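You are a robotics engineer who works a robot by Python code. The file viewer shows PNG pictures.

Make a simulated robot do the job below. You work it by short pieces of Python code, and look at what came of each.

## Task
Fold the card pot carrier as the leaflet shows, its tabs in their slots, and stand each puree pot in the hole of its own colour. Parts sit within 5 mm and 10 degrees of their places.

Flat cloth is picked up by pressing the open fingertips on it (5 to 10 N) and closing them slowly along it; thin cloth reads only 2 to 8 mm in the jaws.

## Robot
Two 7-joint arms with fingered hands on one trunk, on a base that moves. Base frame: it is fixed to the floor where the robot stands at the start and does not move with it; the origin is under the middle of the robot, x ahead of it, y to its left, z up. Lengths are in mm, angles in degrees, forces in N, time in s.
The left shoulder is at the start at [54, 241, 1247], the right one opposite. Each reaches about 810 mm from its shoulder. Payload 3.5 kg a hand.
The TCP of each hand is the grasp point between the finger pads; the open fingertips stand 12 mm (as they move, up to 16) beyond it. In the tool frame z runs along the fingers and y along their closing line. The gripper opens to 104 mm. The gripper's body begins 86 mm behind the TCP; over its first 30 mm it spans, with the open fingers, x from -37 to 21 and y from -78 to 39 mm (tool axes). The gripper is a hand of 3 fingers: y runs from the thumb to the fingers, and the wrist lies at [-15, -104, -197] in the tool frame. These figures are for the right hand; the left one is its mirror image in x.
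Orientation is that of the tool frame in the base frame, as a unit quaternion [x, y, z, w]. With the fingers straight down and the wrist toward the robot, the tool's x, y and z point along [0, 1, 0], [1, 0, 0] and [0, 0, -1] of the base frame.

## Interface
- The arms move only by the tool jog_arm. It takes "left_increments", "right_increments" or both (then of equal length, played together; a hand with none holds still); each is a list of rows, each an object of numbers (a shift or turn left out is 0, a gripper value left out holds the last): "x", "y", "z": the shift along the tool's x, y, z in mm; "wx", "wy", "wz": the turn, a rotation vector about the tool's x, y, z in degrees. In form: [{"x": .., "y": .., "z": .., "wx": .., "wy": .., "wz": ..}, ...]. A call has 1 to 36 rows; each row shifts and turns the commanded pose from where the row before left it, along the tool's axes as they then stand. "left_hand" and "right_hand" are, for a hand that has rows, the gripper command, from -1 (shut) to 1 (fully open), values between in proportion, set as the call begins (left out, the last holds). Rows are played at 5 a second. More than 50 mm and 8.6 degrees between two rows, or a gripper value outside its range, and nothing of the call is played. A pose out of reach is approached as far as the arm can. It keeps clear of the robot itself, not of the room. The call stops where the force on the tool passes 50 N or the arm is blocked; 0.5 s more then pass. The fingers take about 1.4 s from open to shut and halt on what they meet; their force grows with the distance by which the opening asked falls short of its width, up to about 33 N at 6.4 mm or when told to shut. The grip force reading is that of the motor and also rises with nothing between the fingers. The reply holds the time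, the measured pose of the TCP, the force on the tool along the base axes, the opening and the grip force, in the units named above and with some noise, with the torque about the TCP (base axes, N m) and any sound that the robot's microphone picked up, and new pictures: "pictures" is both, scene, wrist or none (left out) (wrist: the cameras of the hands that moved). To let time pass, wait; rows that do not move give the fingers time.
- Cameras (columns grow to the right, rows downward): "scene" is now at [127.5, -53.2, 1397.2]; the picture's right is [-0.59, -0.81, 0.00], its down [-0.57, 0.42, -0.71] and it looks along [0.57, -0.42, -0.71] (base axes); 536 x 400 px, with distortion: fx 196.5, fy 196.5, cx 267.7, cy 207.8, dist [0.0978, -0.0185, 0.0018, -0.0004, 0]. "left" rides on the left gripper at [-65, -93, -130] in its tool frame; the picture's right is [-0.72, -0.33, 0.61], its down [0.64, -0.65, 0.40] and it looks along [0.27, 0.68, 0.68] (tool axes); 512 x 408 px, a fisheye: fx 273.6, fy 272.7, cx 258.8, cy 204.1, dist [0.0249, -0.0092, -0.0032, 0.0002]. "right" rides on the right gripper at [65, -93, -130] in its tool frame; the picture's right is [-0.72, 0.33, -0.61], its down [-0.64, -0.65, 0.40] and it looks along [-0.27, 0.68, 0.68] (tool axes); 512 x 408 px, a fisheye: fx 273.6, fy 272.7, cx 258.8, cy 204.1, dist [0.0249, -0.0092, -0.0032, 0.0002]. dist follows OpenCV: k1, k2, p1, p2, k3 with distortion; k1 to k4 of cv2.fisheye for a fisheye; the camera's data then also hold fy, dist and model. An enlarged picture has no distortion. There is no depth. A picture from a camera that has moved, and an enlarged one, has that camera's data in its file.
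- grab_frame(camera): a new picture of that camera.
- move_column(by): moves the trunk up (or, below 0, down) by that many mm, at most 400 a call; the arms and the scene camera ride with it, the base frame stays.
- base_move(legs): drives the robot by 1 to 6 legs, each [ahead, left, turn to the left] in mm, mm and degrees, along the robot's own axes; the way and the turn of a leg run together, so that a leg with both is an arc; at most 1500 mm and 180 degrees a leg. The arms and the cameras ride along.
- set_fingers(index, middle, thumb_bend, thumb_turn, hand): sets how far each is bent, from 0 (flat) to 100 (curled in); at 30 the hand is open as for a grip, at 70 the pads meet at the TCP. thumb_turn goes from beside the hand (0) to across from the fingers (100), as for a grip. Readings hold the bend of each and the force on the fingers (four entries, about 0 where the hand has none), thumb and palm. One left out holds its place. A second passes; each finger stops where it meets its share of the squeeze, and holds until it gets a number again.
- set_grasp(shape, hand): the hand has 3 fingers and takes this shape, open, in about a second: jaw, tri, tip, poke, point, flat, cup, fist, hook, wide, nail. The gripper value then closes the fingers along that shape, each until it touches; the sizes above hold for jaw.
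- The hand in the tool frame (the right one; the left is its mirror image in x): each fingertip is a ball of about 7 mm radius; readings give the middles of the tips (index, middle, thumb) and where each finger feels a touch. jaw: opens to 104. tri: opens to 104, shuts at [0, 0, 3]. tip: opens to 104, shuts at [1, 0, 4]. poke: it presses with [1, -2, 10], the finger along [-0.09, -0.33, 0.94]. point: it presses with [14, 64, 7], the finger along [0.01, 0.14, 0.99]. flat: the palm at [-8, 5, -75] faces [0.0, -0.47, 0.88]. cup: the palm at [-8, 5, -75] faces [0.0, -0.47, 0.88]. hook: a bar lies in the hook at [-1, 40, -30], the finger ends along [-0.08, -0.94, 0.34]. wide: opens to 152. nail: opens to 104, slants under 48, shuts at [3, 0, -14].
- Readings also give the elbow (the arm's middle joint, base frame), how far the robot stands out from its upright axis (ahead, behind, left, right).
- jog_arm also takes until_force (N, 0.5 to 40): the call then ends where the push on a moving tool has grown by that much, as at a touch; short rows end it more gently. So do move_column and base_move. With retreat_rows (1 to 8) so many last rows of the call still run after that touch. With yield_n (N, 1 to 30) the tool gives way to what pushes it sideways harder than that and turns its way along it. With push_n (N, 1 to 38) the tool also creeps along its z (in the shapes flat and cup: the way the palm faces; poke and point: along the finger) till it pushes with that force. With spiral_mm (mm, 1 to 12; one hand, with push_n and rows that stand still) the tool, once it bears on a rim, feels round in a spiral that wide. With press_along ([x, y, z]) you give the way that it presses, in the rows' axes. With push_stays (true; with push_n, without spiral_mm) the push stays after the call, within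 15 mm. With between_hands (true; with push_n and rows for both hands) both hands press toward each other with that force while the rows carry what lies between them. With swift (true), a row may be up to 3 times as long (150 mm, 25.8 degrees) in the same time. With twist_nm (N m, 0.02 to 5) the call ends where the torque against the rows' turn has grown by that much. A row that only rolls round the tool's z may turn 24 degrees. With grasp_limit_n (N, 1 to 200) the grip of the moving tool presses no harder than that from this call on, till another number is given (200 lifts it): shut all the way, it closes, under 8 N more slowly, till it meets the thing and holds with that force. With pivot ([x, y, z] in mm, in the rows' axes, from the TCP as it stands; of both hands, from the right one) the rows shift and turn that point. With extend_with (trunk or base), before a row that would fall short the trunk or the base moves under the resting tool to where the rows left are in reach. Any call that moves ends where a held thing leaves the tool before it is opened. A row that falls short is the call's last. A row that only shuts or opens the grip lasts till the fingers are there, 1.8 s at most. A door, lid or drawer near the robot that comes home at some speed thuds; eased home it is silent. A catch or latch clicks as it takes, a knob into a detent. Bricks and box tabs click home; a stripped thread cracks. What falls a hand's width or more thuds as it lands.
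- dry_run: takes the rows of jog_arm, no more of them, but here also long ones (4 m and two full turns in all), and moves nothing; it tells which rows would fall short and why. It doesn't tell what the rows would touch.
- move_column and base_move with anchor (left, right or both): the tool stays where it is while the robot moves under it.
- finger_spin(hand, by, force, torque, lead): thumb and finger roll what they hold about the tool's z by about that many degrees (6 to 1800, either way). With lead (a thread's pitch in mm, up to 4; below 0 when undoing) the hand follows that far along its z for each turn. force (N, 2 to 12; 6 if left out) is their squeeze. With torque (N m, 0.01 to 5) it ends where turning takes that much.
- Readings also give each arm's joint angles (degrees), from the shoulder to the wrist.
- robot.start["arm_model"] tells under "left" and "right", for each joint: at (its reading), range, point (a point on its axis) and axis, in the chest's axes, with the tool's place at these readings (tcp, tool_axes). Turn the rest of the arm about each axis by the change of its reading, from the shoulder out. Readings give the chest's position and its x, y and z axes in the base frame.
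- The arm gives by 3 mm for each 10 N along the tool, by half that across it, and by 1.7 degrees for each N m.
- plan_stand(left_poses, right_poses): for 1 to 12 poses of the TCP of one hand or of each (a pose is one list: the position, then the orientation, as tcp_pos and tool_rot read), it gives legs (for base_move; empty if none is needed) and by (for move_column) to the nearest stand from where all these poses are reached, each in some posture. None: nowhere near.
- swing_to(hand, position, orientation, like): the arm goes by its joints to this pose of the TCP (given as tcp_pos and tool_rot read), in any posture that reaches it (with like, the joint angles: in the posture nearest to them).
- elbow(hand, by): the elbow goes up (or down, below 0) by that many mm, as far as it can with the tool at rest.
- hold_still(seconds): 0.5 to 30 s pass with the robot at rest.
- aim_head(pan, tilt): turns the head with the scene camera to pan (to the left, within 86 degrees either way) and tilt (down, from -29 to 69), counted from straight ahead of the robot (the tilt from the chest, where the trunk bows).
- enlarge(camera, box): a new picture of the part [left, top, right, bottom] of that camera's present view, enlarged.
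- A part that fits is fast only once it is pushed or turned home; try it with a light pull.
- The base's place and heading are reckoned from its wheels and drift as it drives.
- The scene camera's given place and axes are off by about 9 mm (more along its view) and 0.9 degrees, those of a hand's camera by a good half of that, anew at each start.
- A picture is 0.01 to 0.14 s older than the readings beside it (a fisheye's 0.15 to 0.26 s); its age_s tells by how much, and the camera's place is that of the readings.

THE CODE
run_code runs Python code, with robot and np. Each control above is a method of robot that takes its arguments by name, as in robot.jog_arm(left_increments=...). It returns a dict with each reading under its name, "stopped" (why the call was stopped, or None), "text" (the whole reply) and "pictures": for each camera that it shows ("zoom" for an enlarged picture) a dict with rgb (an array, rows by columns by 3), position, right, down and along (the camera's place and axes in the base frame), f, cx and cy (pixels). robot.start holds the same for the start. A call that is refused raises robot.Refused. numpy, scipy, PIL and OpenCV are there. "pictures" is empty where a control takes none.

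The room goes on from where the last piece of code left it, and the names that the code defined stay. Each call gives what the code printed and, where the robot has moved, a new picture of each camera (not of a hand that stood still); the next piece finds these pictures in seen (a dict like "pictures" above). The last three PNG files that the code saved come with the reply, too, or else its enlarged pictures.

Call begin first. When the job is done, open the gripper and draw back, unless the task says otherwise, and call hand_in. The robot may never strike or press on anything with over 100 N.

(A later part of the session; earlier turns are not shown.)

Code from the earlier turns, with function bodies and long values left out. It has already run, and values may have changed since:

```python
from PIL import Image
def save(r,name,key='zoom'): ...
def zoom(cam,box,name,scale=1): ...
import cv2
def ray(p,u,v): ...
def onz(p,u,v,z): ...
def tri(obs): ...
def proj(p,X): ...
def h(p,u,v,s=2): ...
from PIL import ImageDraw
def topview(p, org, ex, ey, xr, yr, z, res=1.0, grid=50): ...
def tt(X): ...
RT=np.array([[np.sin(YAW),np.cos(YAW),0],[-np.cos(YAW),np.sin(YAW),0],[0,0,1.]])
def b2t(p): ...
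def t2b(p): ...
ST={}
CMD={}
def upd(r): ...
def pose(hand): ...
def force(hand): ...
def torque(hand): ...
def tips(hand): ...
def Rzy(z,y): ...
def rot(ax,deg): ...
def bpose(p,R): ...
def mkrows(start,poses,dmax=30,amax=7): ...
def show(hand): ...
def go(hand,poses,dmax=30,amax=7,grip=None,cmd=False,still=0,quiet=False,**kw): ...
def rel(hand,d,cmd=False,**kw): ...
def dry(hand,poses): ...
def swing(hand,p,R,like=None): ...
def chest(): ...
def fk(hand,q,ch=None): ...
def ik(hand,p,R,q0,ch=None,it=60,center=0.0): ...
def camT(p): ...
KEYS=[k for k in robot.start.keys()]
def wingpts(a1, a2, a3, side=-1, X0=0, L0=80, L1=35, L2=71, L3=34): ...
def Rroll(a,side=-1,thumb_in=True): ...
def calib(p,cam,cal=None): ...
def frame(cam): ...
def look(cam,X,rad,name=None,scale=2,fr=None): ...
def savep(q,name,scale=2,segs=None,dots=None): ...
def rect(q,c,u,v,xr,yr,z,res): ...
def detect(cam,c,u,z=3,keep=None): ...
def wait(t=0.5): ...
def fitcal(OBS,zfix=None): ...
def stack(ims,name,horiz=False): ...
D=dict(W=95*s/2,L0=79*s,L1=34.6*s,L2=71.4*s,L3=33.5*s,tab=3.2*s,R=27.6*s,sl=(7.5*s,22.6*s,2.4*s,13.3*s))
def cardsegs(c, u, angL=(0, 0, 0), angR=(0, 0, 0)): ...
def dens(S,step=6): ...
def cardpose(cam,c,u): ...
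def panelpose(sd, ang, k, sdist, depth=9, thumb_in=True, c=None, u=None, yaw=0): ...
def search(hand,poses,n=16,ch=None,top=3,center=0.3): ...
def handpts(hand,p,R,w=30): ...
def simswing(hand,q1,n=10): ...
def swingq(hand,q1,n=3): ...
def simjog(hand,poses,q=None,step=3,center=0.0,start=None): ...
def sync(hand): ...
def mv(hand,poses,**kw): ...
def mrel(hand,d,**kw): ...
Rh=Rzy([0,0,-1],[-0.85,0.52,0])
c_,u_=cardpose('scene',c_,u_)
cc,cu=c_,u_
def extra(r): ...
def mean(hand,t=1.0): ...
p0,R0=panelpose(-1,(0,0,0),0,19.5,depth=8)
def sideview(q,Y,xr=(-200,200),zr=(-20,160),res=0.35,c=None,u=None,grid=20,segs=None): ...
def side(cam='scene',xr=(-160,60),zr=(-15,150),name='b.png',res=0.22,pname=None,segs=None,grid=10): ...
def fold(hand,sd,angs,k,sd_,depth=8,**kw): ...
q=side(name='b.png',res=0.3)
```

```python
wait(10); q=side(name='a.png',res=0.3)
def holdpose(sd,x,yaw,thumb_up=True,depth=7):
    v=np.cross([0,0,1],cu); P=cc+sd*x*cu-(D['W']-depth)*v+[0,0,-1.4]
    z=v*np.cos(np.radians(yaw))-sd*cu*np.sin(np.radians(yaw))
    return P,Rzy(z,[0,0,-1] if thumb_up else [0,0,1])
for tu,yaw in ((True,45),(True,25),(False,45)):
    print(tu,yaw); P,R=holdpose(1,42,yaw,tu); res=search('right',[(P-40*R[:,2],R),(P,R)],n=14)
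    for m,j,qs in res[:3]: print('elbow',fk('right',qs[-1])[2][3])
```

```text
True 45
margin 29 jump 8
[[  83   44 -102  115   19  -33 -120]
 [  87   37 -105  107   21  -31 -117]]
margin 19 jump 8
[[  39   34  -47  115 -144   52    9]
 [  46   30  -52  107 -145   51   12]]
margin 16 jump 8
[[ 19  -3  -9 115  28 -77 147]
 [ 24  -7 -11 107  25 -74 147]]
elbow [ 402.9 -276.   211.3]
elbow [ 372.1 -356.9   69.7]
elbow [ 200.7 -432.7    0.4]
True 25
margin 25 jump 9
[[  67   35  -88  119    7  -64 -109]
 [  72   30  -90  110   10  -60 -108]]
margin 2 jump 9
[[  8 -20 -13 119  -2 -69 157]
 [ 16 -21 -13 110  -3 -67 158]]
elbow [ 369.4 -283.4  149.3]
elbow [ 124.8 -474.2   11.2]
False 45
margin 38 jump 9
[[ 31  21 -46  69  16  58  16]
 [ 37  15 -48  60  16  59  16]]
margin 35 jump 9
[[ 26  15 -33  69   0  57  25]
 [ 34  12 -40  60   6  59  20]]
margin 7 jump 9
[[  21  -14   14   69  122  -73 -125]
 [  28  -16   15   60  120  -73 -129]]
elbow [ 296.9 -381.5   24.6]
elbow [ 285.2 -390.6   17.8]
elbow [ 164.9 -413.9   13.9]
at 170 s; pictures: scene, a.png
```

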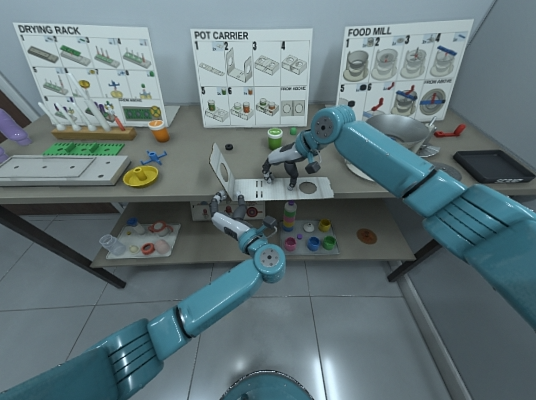

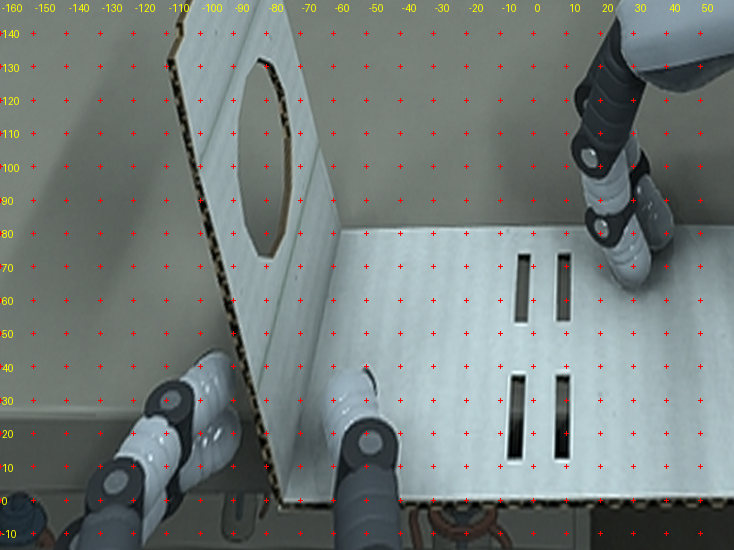

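```python
r=mv('left',[(CMD['left'][0]+[0,-30,0],CMD['left'][1])],dmax=6)
sync('right')
r=mrel('right',[0,0,15],dmax=4)
r=mv('right',[([cc[0]+80,24,36],Rh)],grip=-0.55,still=4)
r=mrel('right',[0,0,-22],dmax=1.5,until_force=2)
r=go('right',[pose('right')],push_n=6,still=6); print(tips('right')); wait(2)
cc,cu=cardpose('scene',cc,cu)
q=side(name='a.png',xr=(-160,140),res=0.3)
```

```text
left p [-89.  -59.   28.3] z [-0.003, 1.0, 0.002] y [-1.0, -0.003, -0.001] F [-0.1 -0.3 -0.3] M [0.01, 0.0, 0.02] w 26.7 ff [0.1, 0.1, 0.1, 0.1, 0.0, 0.0] q [32.0, 2.0, -61.0, 88.0, 107.0, 99.0, -6.0]
right p [54.8 23.9 31.4] z [0.006, 0.002, -1.0] y [-0.852, 0.524, -0.004] F [ 0.1 -0.6  0.7] M [0.0, 0.0, 0.04] w 52.4 ff [0.1, 0.0, 0.1, 0.1, 0.0, 0.0] q [79.0, 17.0, -58.0, 69.0, 71.0, -68.0, -19.0]
right p [69.5 22.9 32.5] z [0.004, -0.006, -1.0] y [-0.852, 0.524, -0.006] F [-1.   0.2  0.6] M [0.02, 0.05, 0.02] w 20.6 ff [0.1, 0.0, 0.0, 0.0, 0.0, 0.0] q [78.0, 19.0, -57.0, 70.0, 72.0, -68.0, -20.0]
STOPPED: stopped in row 10 (right hand): the force on the tool changed by as much as was asked; the commanded pose now lies on the row's line, as far along as the tool got
right p [70.3 23.8 20.3] z [0.003, -0.008, -1.0] y [-0.852, 0.524, -0.007] F [ 0.4 -1.   0.2] M [0.02, -0.0, -0.01] w 22.5 ff [0.2, 0.4, 0.0, 0.0, 0.0, 0.1] q [77.0, 19.0, -57.0, 69.0, 72.0, -67.0, -21.0]
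right p [71.1 23.3 19.2] z [0.004, -0.004, -1.0] y [-0.852, 0.524, -0.005] F [-0.2 -0.1  6. ] M [-0.04, 0.02, -0.03] w 23.9 ff [2.0, 0.2, 0.0, 0.0, 2.8, 0.1] q [77.0, 19.0, -57.0, 68.0, 71.0, -67.0, -22.0]
[[51.3 27.6 15.5]
 [61.1 42.5 15.1]
 [88.1 12.6 16.4]]
scene [('s0', [-16.4, -12.0]), ('hR', [137.2, 11.8])]
card [-9.  10.1] 0.63 5
at 181 s; pictures: scene, right, left, a.png
```

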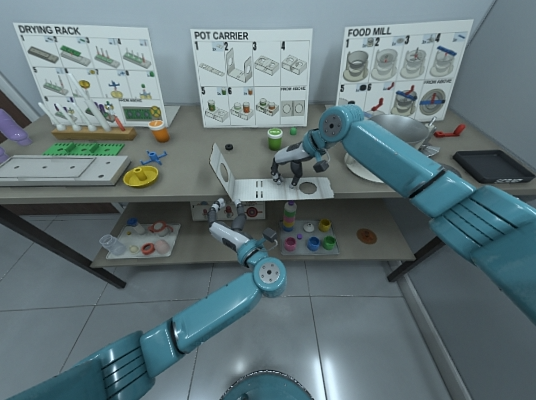

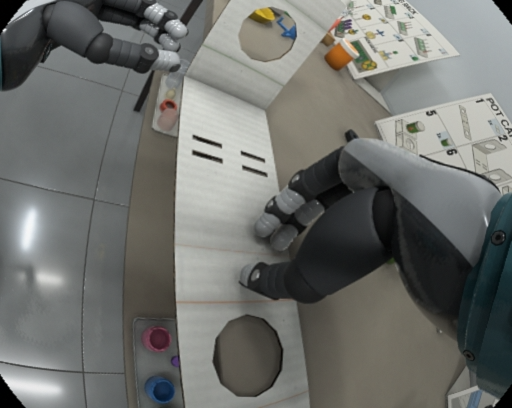

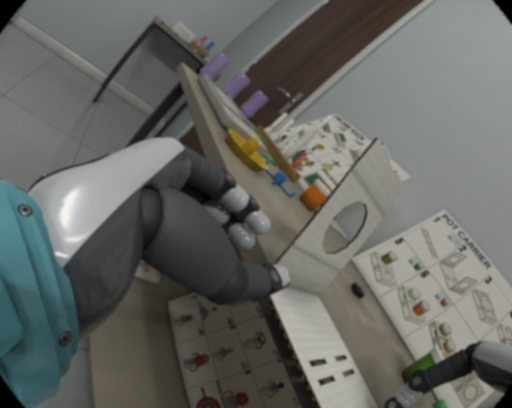

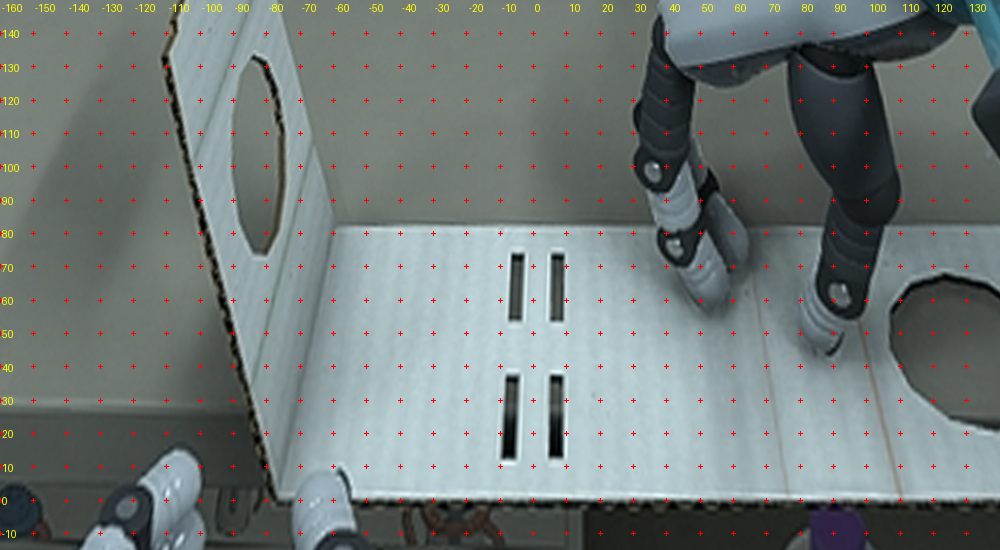

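```python
TH=1.4
def panelpose(sd,ang,k,sdist,depth=8,thumb_in=True,c=None,u=None,yaw=0,lead=0):
    c=cc if c is None else c; u=cu if u is None else u
    v=np.cross([0,0,1],u);Z=np.array([0,0,1.]); p=c+sd*D['L0']*u-TH*Z;a=0
    for i,L in enumerate((D['L1'],D['L2'],D['L3'])):
        a+=np.radians(ang[i]); d=sd*np.cos(a)*u+np.sin(a)*Z
        if i==k: break
        p=p+L*d
    P=p+sdist*d-(D['W']-depth)*v
    a+=np.radians(lead); d=sd*np.cos(a)*u+np.sin(a)*Z; n=-sd*np.sin(a)*u+np.cos(a)*Z
    zz=v*np.cos(np.radians(yaw))+d*np.sin(np.radians(yaw))
    return P,Rzy(zz,-n if thumb_in else n)
def grab(hand,P,R,back=30,limit=12):
    r=mv(hand,[(P-back*R[:,2],R)],dmax=12,amax=5,quiet=True)
    r=mv(hand,[(P,R)],dmax=5,until_force=3,quiet=True)
    if r.get('stopped'): show(hand); return False
    r=mv(hand,[(P,R)],grip=-0.8,still=2,quiet=True)
    r=mv(hand,[(P,R)],grip=-1,grasp_limit_n=limit,still=5); mean(hand); return True
def release(hand,back=30,grip=-0.5):
    r=mv(hand,[CMD[hand]],grip=grip,still=5,quiet=True)
    P,R=CMD[hand]; r=mv(hand,[(P-back*R[:,2],R)],dmax=5)
def ramp(a,b,step=4):
    a=np.array(a,float);b=np.array(b,float);n=max(1,int(np.ceil(max(np.abs(b-a).max(),abs((b-a).sum()))/step)))
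    return [tuple(a+(b-a)*i/n) for i in range(1,n+1)]
grab('left',*panelpose(-1,(76,0,0),1,20))
r=fold('left',-1,ramp((76,0,0),(110,0,0),3),1,20)
q=side(name='a.png',res=0.3)
r=fold('left',-1,ramp((110,0,0),(130,0,0),3),1,20); show('right')
q=side(name='b.png',res=0.22)
```

```text
left p [-97.8 -29.9  59.3] z [-0.016, 1.0, 0.002] y [-0.971, -0.015, -0.24] F [-0.1  0.9  0.2] M [-0.0, 0.01, 0.02] w 0.1 ff [6.3, 5.0, 0.1, 0.0, 10.9, 0.1] q [35.0, -0.0, -53.0, 94.0, 115.0, 97.0, -5.0]
left mean F [0.22, 0.26, -0.32] M [-0.03, 0.02, 0.02] touch [[-6.0, 1.5, 3.2], [9.6, 0.7, 3.5], [-0.7, -0.9, 3.3]]
left p [-64.9 -30.4  58. ] z [-0.018, 1.0, 0.005] y [-0.939, -0.019, 0.345] F [1.2 0.6 3. ] M [0.03, -0.01, 0.02] w 0.6 ff [7.3, 4.8, 0.1, 0.1, 11.2, 0.0] q [40.0, -0.0, -64.0, 79.0, 101.0, 99.0, -20.0]
left mean F [0.14, -0.8, 2.9] M [0.02, 0.04, 0.01] touch [[-6.0, 2.1, 3.0], [12.0, 1.0, 3.7], [-0.3, -1.2, 3.2]]
[[-6.3, 6.5, 3.5], [11.1, 5.4, 4.9], [-0.3, -6.2, 1.6]]
left p [-49.4 -29.4  49.5] z [-0.016, 1.0, 0.006] y [-0.765, -0.016, 0.643] F [ 1.1 -1.7  2.8] M [0.02, -0.02, 0.0] w 0.0 ff [7.7, 4.3, 0.0, 0.0, 10.6, 0.0] q [42.0, 1.0, -70.0, 72.0, 96.0, 98.0, -29.0]
left mean F [0.92, -1.54, 3.07] M [0.03, 0.0, 0.02] touch [[-6.9, 2.3, 3.1], [11.3, 1.7, 4.0], [-0.1, -1.1, 3.8]]
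[[-7.0, 6.9, 3.2], [11.6, 7.6, 3.7], [0.3, -6.2, 3.5]]
right p [69.9 22.9 19. ] z [0.002, -0.0, -1.0] y [-0.852, 0.523, -0.002] F [ 0.1 -0.4  6.7] M [0.03, 0.07, -0.03] w 23.7 ff [4.6, 0.1, 0.1, 0.0, 1.1, 0.1] q [77.0, 19.0, -57.0, 69.0, 71.0, -67.0, -22.0]
at 195 s; pictures: scene, left, a.png, b.png
```

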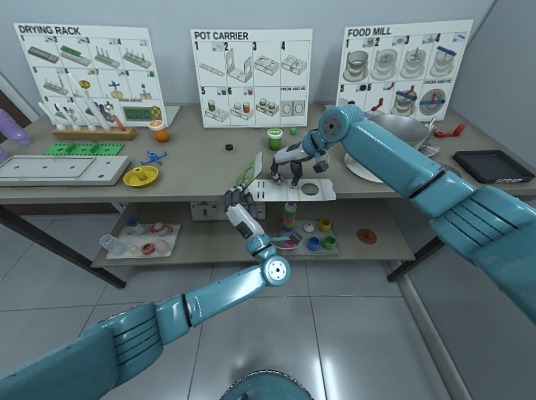

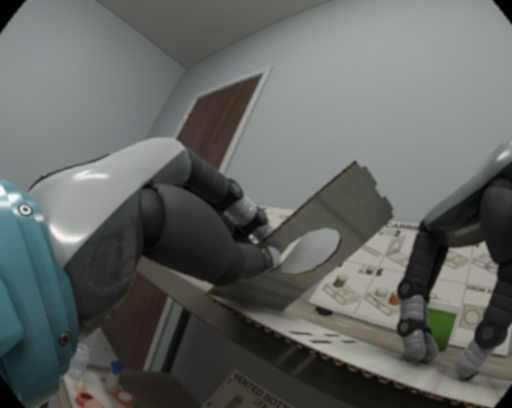

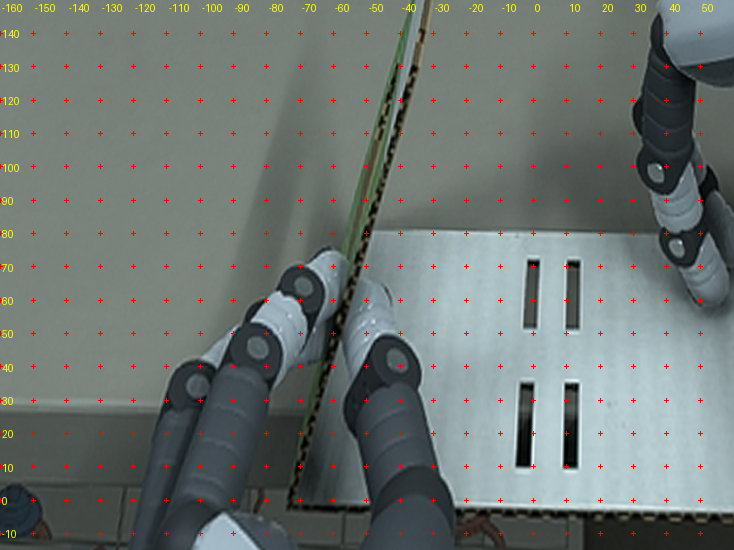

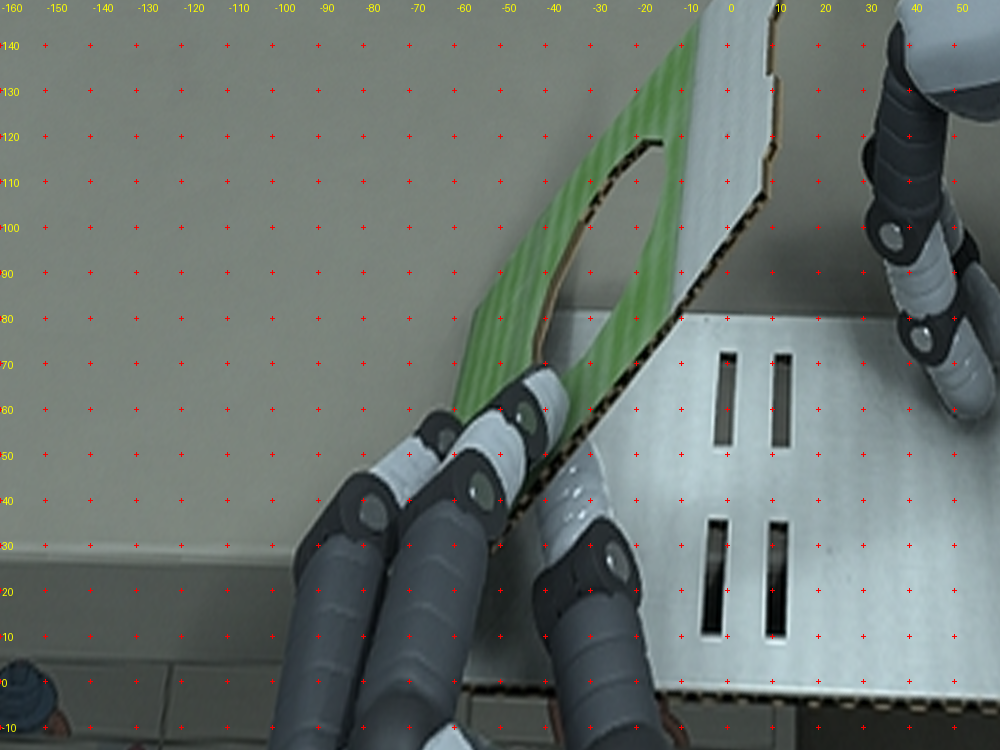

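```python
r=fold('left',-1,ramp((130,0,0),(134,0,0),2),1,20)
q=side(name='a.png',res=0.3)
r=fold('left',-1,ramp((134,0,0),(93,0,0),3),1,20)
release('left'); wait(1)
cc,cu=cardpose('scene',cc,cu)
q=side(name='b.png',xr=(-160,140),res=0.3)
```

```text
left p [-46.1 -28.8  45.6] z [-0.019, 1.0, 0.004] y [-0.719, -0.016, 0.695] F [ 1.4 -0.5  3.2] M [0.03, 0.0, 0.0] w 0.0 ff [7.4, 4.7, 0.0, 0.0, 10.5, 0.1] q [42.0, 1.0, -71.0, 70.0, 94.0, 98.0, -31.0]
left mean F [0.6, -1.21, 2.75] M [0.05, 0.02, 0.01] touch [[-7.1, 1.9, 2.4], [10.7, 2.5, 4.0], [0.0, -0.4, 2.9]]
[[-7.0, 6.9, 3.2], [11.6, 7.6, 3.7], [0.3, -6.2, 3.5]]
left p [-80.  -29.4  59.6] z [-0.012, 1.0, 0.003] y [-0.998, -0.012, 0.054] F [-0.2  0.5  2.8] M [0.01, 0.03, 0.0] w 0.0 ff [6.3, 4.4, 0.1, 0.1, 10.9, 0.1] q [38.0, -0.0, -59.0, 86.0, 108.0, 98.0, -12.0]
left mean F [-0.33, 0.81, 2.99] M [0.03, 0.01, -0.01] touch [[-6.0, 1.3, 3.0], [12.5, 1.4, 3.5], [-0.6, -2.4, 3.5]]
[[-5.7, 5.9, 3.2], [11.9, 6.5, 4.0], [0.0, -7.6, 2.9]]
left p [-81.4 -59.5  58.8] z [-0.014, 1.0, 0.005] y [-0.999, -0.015, 0.049] F [-0.2  0.5 -0.1] M [-0.02, 0.04, 0.0] w 26.7 ff [0.0, 0.2, 0.0, 0.0, 0.0, 0.1] q [34.0, 1.0, -62.0, 92.0, 106.0, 102.0, -13.0]
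scene [('s0', [-12.3, -14.1]), ('hR', [141.8, 6.1])]
card [-4.3  7.9] -0.77 5
at 207 s; pictures: scene, left, a.png, b.png
```

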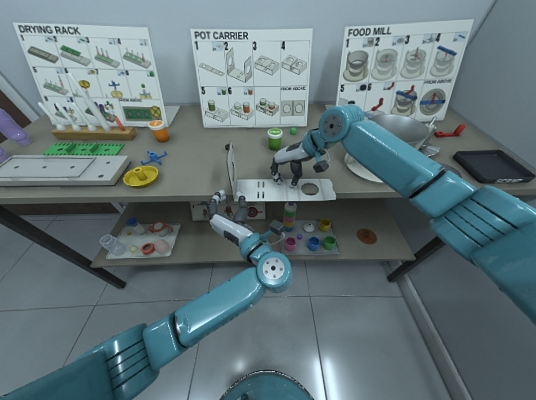

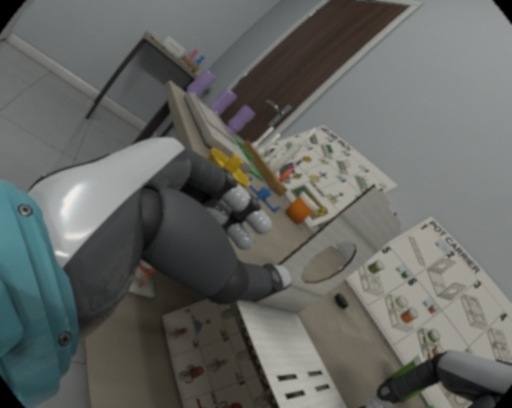

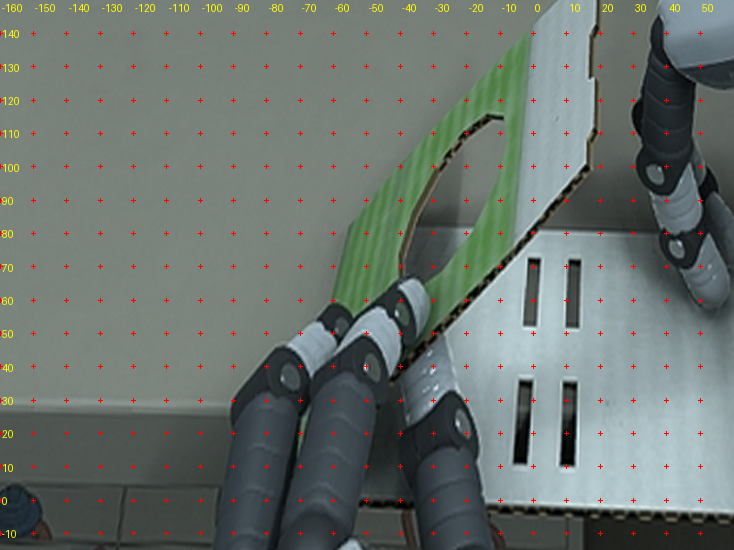

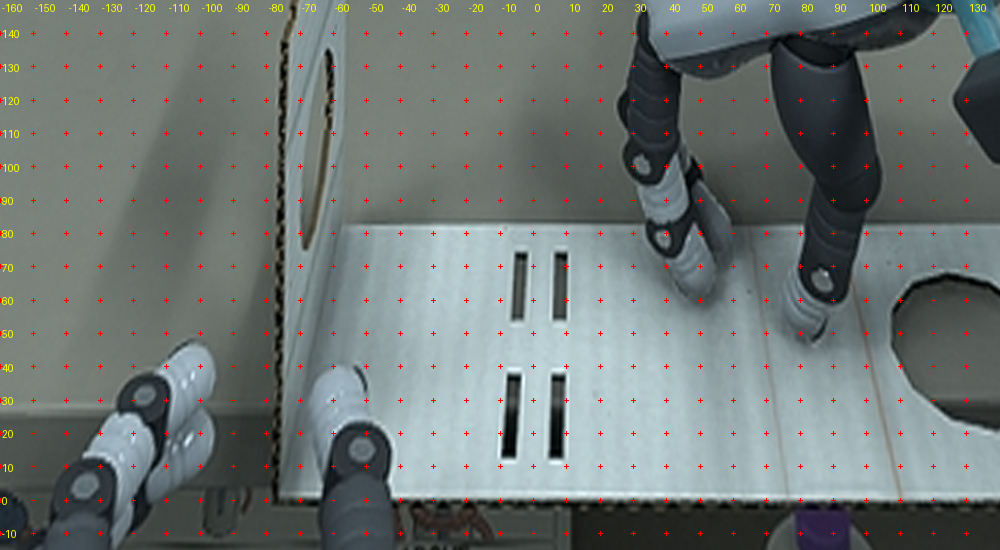

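```python
P,R=holdpose(-1,33,45,False,depth=8); print(P)
tg=[(CMD['left'][0]+[0,-25,0],CMD['left'][1]),(P+[-10,-55,15],R),(P+[0,-30,0],R)]
dry('left',tg)
r=mv('left',tg,dmax=15,amax=6); 
r=mv('left',[(P,R)],dmax=4,until_force=3); wait(); show('left'); print(tips('left'))
q=look('scene',P,70); savep(q,'a.png',2,segs=cardsegs(cc,cu,(91,0,0)),dots=tips('left'));
q=look('right',P,60); savep(q,'b.png',2);
q=look('left',P,60); savep(q,'c.png',2);
```

```text
[-37.8 -29.9   6.9]
every row is in reach
left fingertips at the last pose, as now bent (base frame): [[356.0, -340.0, 843.0], [373.0, -335.0, 843.0], [362.0, -338.0, 801.0]]
left p [-34.6 -61.8   6.5] z [0.717, 0.697, 0.009] y [-0.006, -0.006, 1.0] F [-0.9 -0.3 -0.2] M [0.02, 0.04, -0.03] w 26.7 ff [0.0, 0.0, 0.1, 0.1, 0.0, 0.0] q [54.0, 28.0, -93.0, 71.0, 62.0, 74.0, -10.0]
left p [-33.8 -31.4   7.5] z [0.716, 0.698, 0.007] y [-0.006, -0.004, 1.0] F [-0.6  0.8  1. ] M [-0.02, 0.02, 0.03] w 26.7 ff [0.0, 0.0, 0.0, 0.0, 0.1, 0.1] q [57.0, 24.0, -94.0, 62.0, 63.0, 75.0, -5.0]
left p [-34.  -31.3   7.5] z [0.714, 0.7, 0.007] y [-0.006, -0.004, 1.0] F [-0.5 -0.4  0.1] M [0.0, -0.03, -0.04] w 26.7 ff [0.1, 0.1, 0.1, 0.0, 0.0, 0.0] q [57.0, 24.0, -94.0, 62.0, 63.0, 75.0, -5.0]
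[[-27.2 -34.   27.8]
 [-39.6 -20.4  28.2]
 [-31.9 -28.9 -14.3]]
at 214 s; pictures: scene, right, left, a.png, b.png, c.png
```

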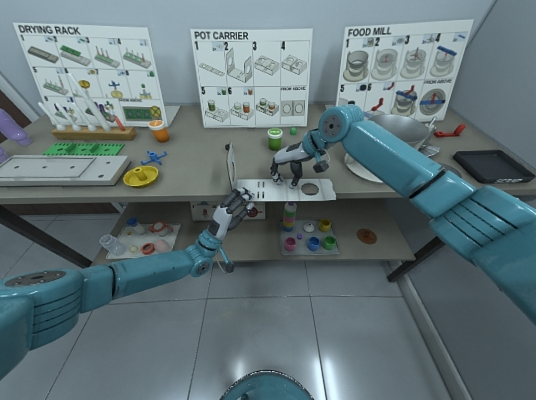

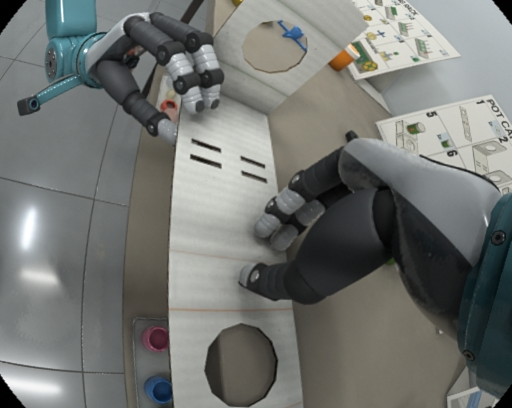

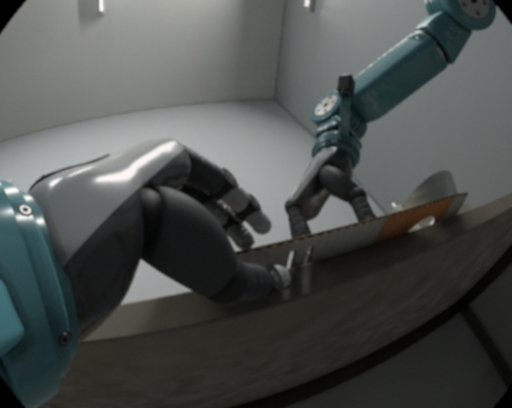

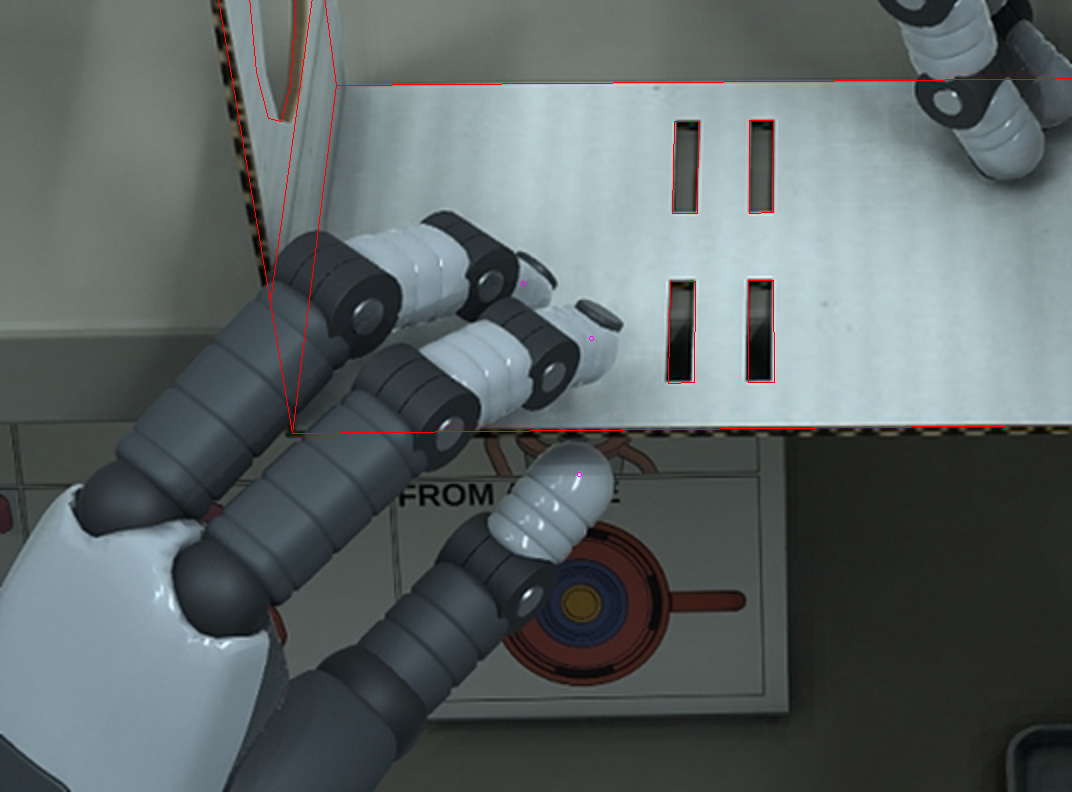

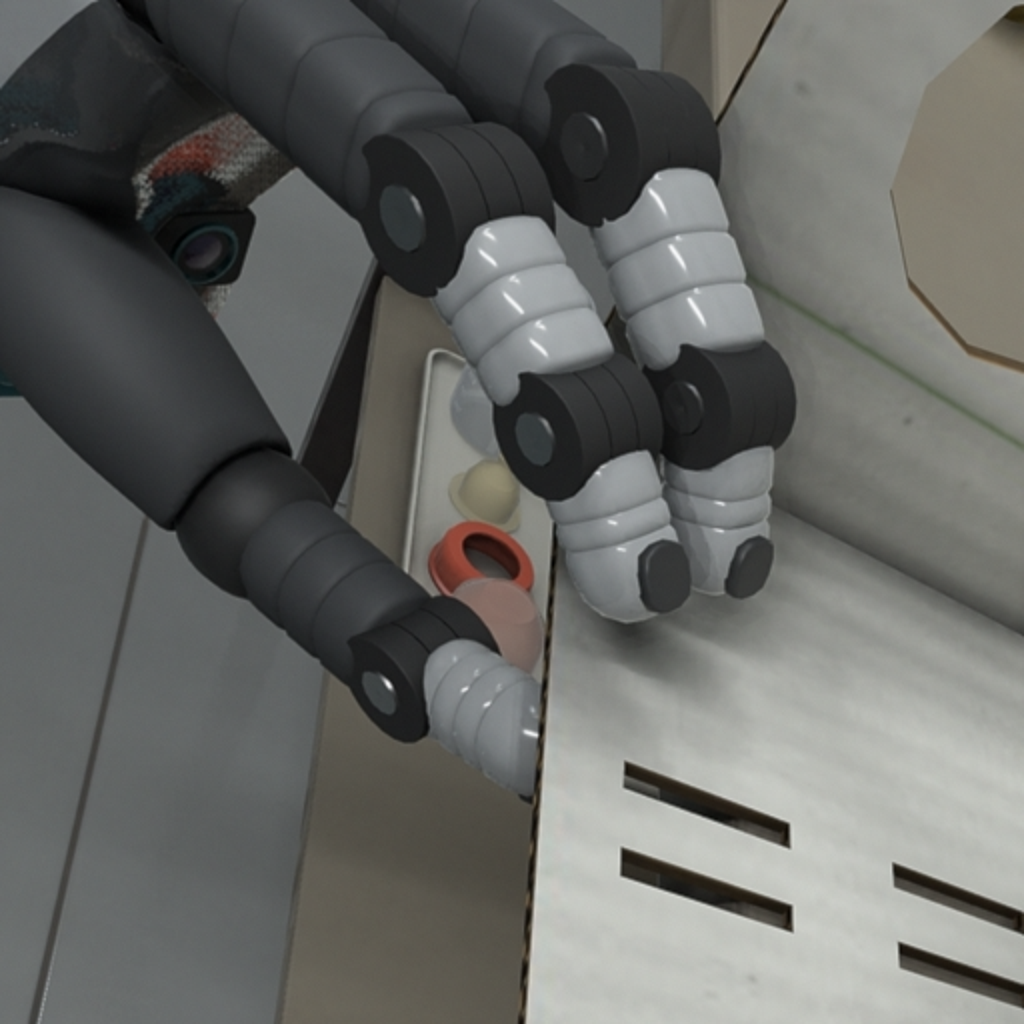

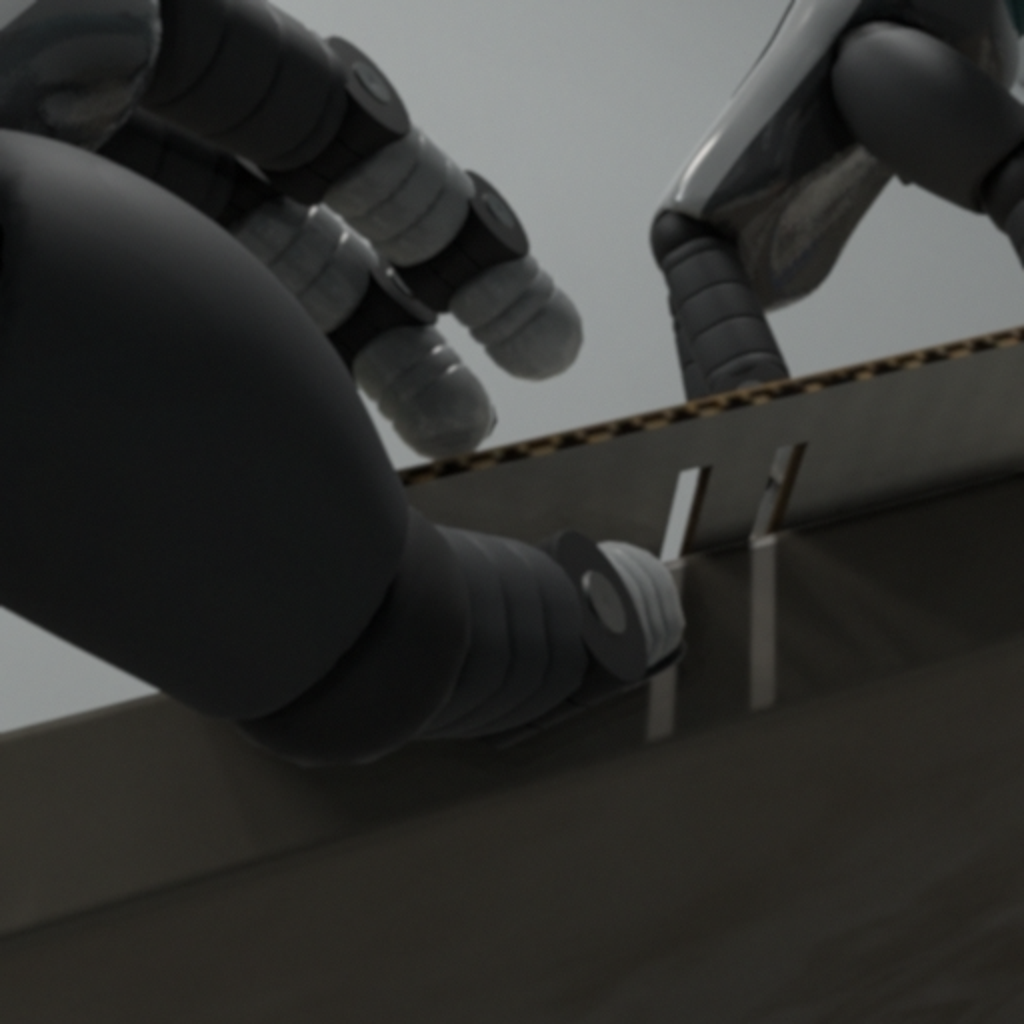

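```python
sync('left'); P,R=holdpose(-1,31,45,False,depth=9.5)
r=mv('left',[(P,R)],dmax=2)
r=mv('left',[(P,R)],grip=-0.8,still=2,quiet=True)
r=mv('left',[(P,R)],grip=-1,grasp_limit_n=15,still=5); mean('left')
sync('right'); r=mrel('right',[0,0,20],dmax=4); mean('left')
r=mv('right',[([150,-20,130],Rh)],dmax=15)
r=mv('left',[(P+[-2,4,0],rot('z',0.5)@R)],dmax=1); mean('left')
cc,cu=cardpose('scene',cc+[-2,4,0],cu)
q=side(name='b.png',xr=(-160,230),res=0.36)
p0,R0=panelpose(1,(0,0,0),0,19); p90,R90=panelpose(1,(90,0,0),0,19); p150,R150=panelpose(1,(150,0,0),0,19)
simjog('right',[([150,-110,170],Rzy([-0.88,0.1,-0.47],[-0.45,0.48,0.75])),([150,-80,130],R150),([150,-75,80],R90),(p0+[0,-40,0],R0)],step=5)
```

```text
left p [-38.4 -28.1   6.8] z [0.715, 0.699, -0.007] y [0.005, 0.005, 1.0] F [-0.8  0.4 -0.4] M [-0.01, 0.01, -0.03] w 26.7 ff [0.0, 0.1, 0.0, 0.0, 0.0, 0.0] q [57.0, 25.0, -94.0, 63.0, 63.0, 74.0, -5.0]
left p [-38.2 -27.8   7.2] z [0.714, 0.7, -0.005] y [0.002, 0.005, 1.0] F [-0.4  1.2  1.1] M [-0.01, -0.0, 0.04] w 0.0 ff [10.3, 4.2, 0.0, 0.0, 13.3, 0.1] q [57.0, 25.0, -94.0, 63.0, 63.0, 74.0, -5.0]
left mean F [-0.13, 1.25, 1.41] M [-0.01, -0.0, 0.02] touch [[-7.5, 1.3, 4.1], [10.5, 0.7, 3.2], [-1.7, -1.3, 1.5]]
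right p [69.8 23.7 37.4] z [0.01, -0.003, -1.0] y [-0.852, 0.523, -0.01] F [ 0.1 -1.6 -0.5] M [-0.01, -0.02, 0.02] w 24.3 ff [0.1, 0.0, 0.0, 0.0, 0.1, 0.0] q [79.0, 19.0, -57.0, 70.0, 71.0, -69.0, -20.0]
left mean F [-0.22, 0.26, 0.56] M [0.02, -0.05, 0.03] touch [[-8.7, -0.9, 3.4], [10.2, 1.0, 4.8], [-1.9, -2.9, 2.5]]
right p [148.7 -20.8 127.1] z [0.012, -0.001, -1.0] y [-0.852, 0.523, -0.011] F [ 0.3  0.3 -0.3] M [-0.04, -0.01, -0.03] w 24.3 ff [0.0, 0.0, 0.0, 0.0, 0.1, 0.1] q [81.0, 34.0, -50.0, 88.0, 79.0, -81.0, -15.0]
left p [-40.3 -23.7   5.6] z [0.708, 0.706, -0.003] y [0.001, 0.004, 1.0] F [0.5 0.1 0.2] M [-0.02, -0.04, -0.04] w 0.0 ff [12.0, 3.6, 0.0, 0.0, 14.9, 0.0] q [57.0, 25.0, -94.0, 62.0, 64.0, 74.0, -4.0]
left mean F [-0.08, -0.14, 0.55] M [0.0, -0.03, -0.01] touch [[-8.1, 0.4, 4.4], [10.7, 0.6, 4.0], [-2.0, -3.2, 2.9]]
scene [('s0', [-13.3, -11.7])]
card [-4.8 11.7] -2.88 4
0 [148.5 -30.7 131.7] [ 77.  37. -46.  92.  83. -77. -16.] 0.0 [ 409.1 -285.2  198.4]
5 [149.5 -80.3 155.6] [ 49.  47. -24. 104. 108. -55. -28.] 0.0 [ 451.7 -372.4  131.2]
10 [ 150.  -105.7  164.3] [ 21.  39.  -7. 115. 119. -36. -43.] 0.0 [ 428.  -458.9   60.4]
15 [150. -95. 150.] [  6.  29. -13. 127.  99.   2. -48.] 0.0 [ 378.5 -523.2   20.4]
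20 [150.  -84.3 135.7] [  4.   8. -25. 119.  67.  34. -47.] 0.0 [ 267.3 -536.4  -12.3]
25 [150.  -78.3 113.3] [  7.  -7. -29. 107.  64.  55. -37.] 0.0 [ 189.6 -520.7  -10.4]
30 [150.  -75.6  85.6] [  6. -17. -27. 106.  77.  59. -23.] 0.0 [ 138.2 -522.8    2.6]
35 [131.2 -73.9  57.5] [  6. -23. -27. 109.  97.  64. -12.] 0.001 [ 107.8 -520.8   15. ]
40 [107.8 -72.5  29.4] [  7. -23. -27. 114. 122.  67.   1.] 0.001 [ 108.1 -517.7   14.9]
44 [ 89.  -71.3   6.9] [  5. -23. -22. 117. 144.  63.  10.] 0.001 [ 109.8 -526.    14.2]
at 227 s; pictures: scene, right, left, b.png
```

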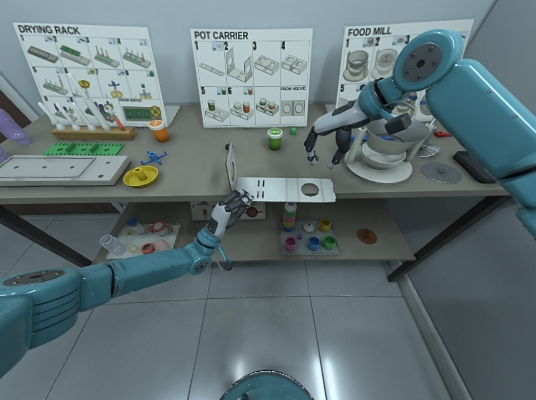

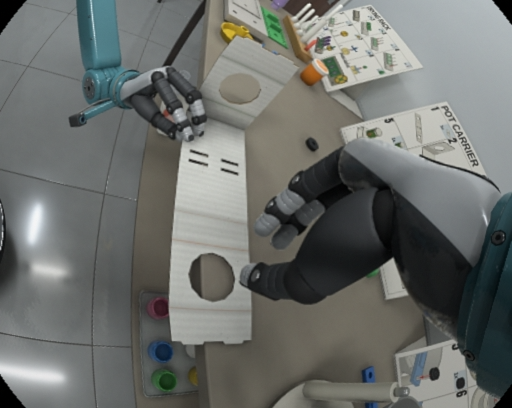

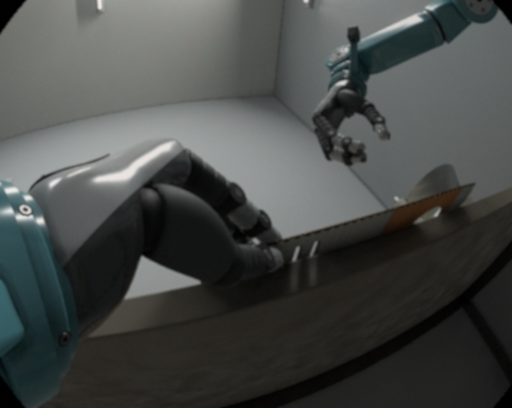

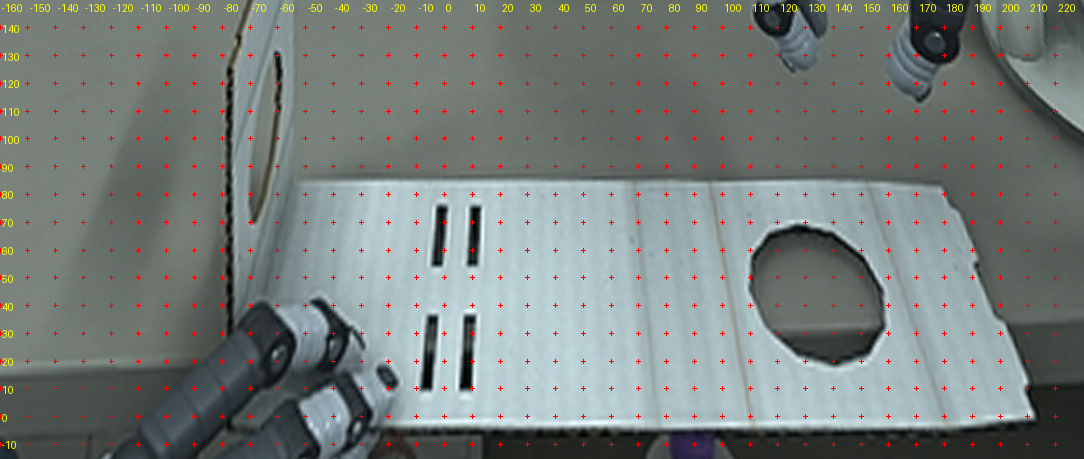

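```python
r=mrel('left',[0,0,2.5],dmax=0.5); mean('left')
cc,cu=cardpose('scene',cc,cu)
q=side(name='b.png',xr=(-160,230),res=0.36,pname='a.png',segs=cardsegs(cc,cu,(91,0,0)))
q=look('right',cc+[0,0,20],120); savep(q,'c.png',2,segs=cardsegs(cc,cu,(91,0,0)));
```

```text
left p [-39.8 -24.7   7.9] z [0.71, 0.704, -0.006] y [0.003, 0.006, 1.0] F [-0.2  0.4 -0.3] M [0.01, -0.03, 0.02] w 0.0 ff [11.8, 3.5, 0.0, 0.0, 15.4, 0.0] q [57.0, 25.0, -94.0, 63.0, 64.0, 74.0, -5.0]
left mean F [0.01, -0.03, 0.36] M [-0.01, -0.0, -0.01] touch [[-7.9, -0.6, 4.1], [11.0, 0.8, 3.9], [-2.1, -2.9, 2.6]]
scene [('s0', [-13.6, -10.0]), ('hR', [141.2, 6.8])]
card [-5.2 12.9] -2.38 5
at 229 s; pictures: scene, b.png, a.png, c.png
```

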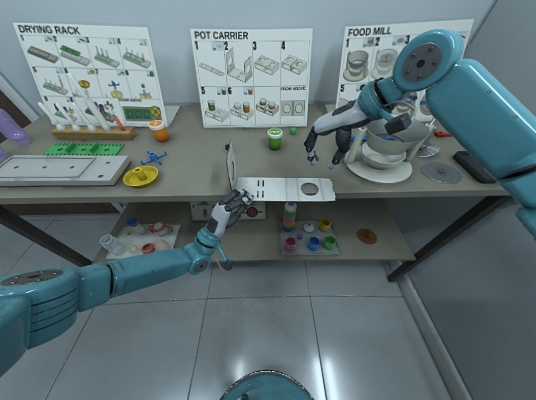

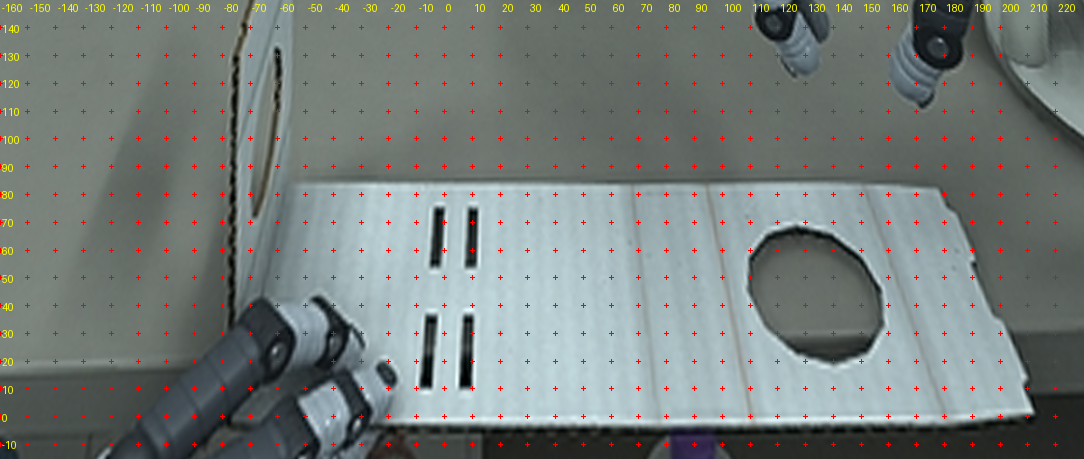

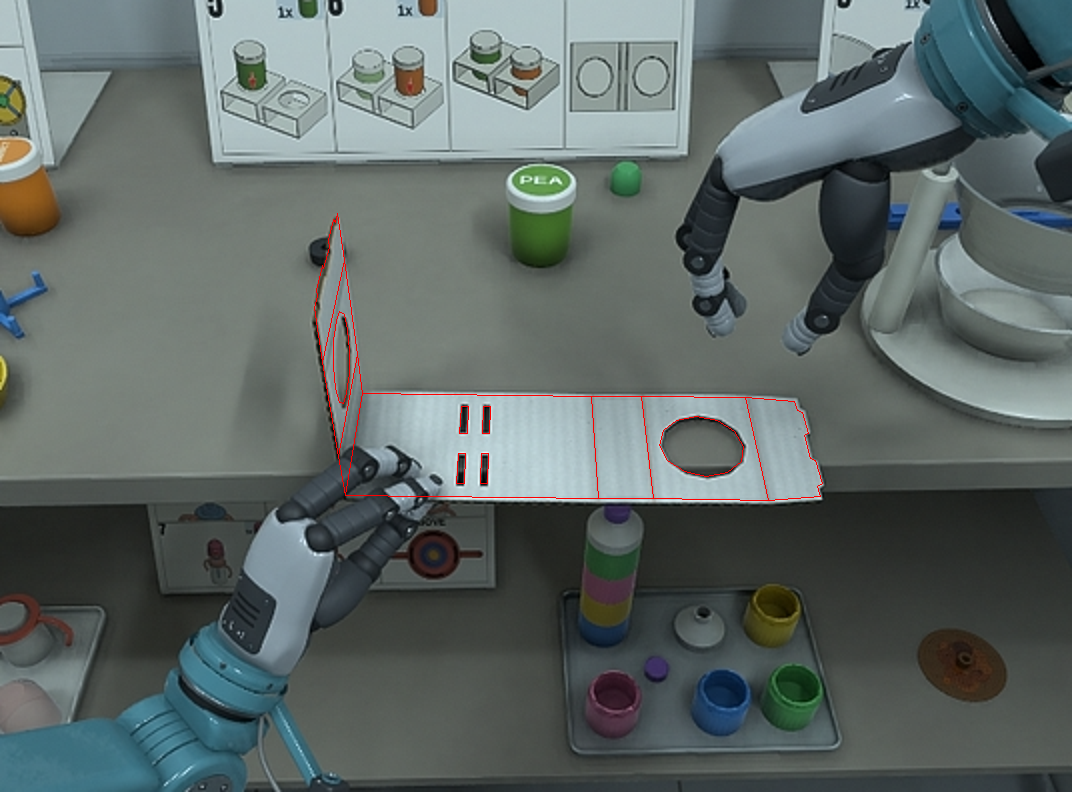

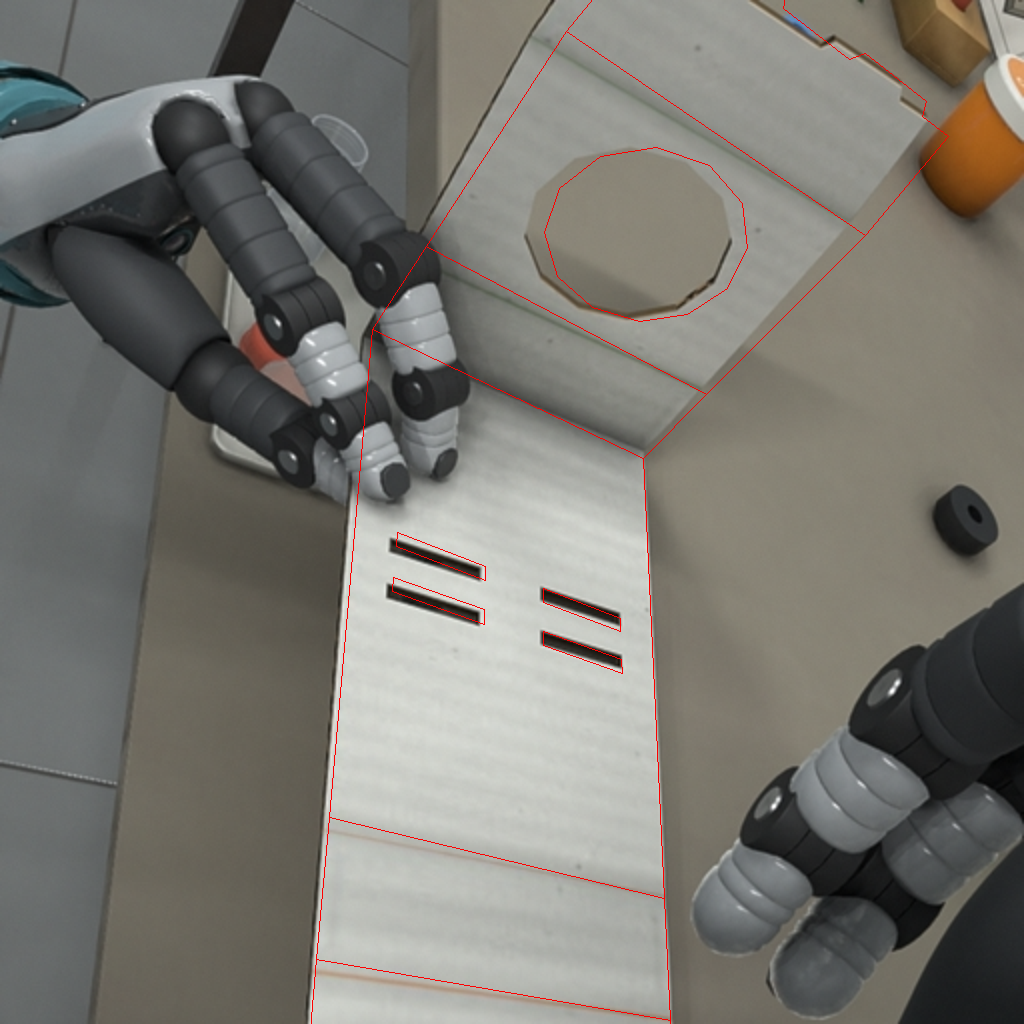

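```python
P,R=CMD['left']
r=mv('left',[(P+[0,-1,0],rot('z',2.0)@R@rot('z',-3.5))],dmax=0.5,amax=0.6); mean('left')
cc,cu=cardpose('scene',cc,cu)
q=side(name='b.png',xr=(-160,230),res=0.36)
q=look('right',cc+[0,0,20],120); savep(q,'c.png',2,segs=cardsegs(cc,cu,(91,0,0)));
```

```text
left p [-41.3 -24.8   8.6] z [0.686, 0.728, -0.004] y [-0.038, 0.041, 0.998] F [-0.5 -0.6 -0.7] M [-0.02, -0.04, -0.02] w 0.0 ff [11.5, 4.0, 0.0, 0.0, 15.3, 0.0] q [56.0, 25.0, -92.0, 65.0, 66.0, 73.0, -6.0]
left mean F [-0.06, -0.04, 0.18] M [0.03, -0.03, 0.02] touch [[-8.1, 0.0, 3.7], [11.2, 1.1, 2.5], [-1.8, -3.3, 3.1]]
scene [('s0', [-14.3, -10.0]), ('hR', [139.6, 10.7])]
card [-6.5 11.9] -0.52 5
at 232 s; pictures: scene, left, b.png, c.png
```

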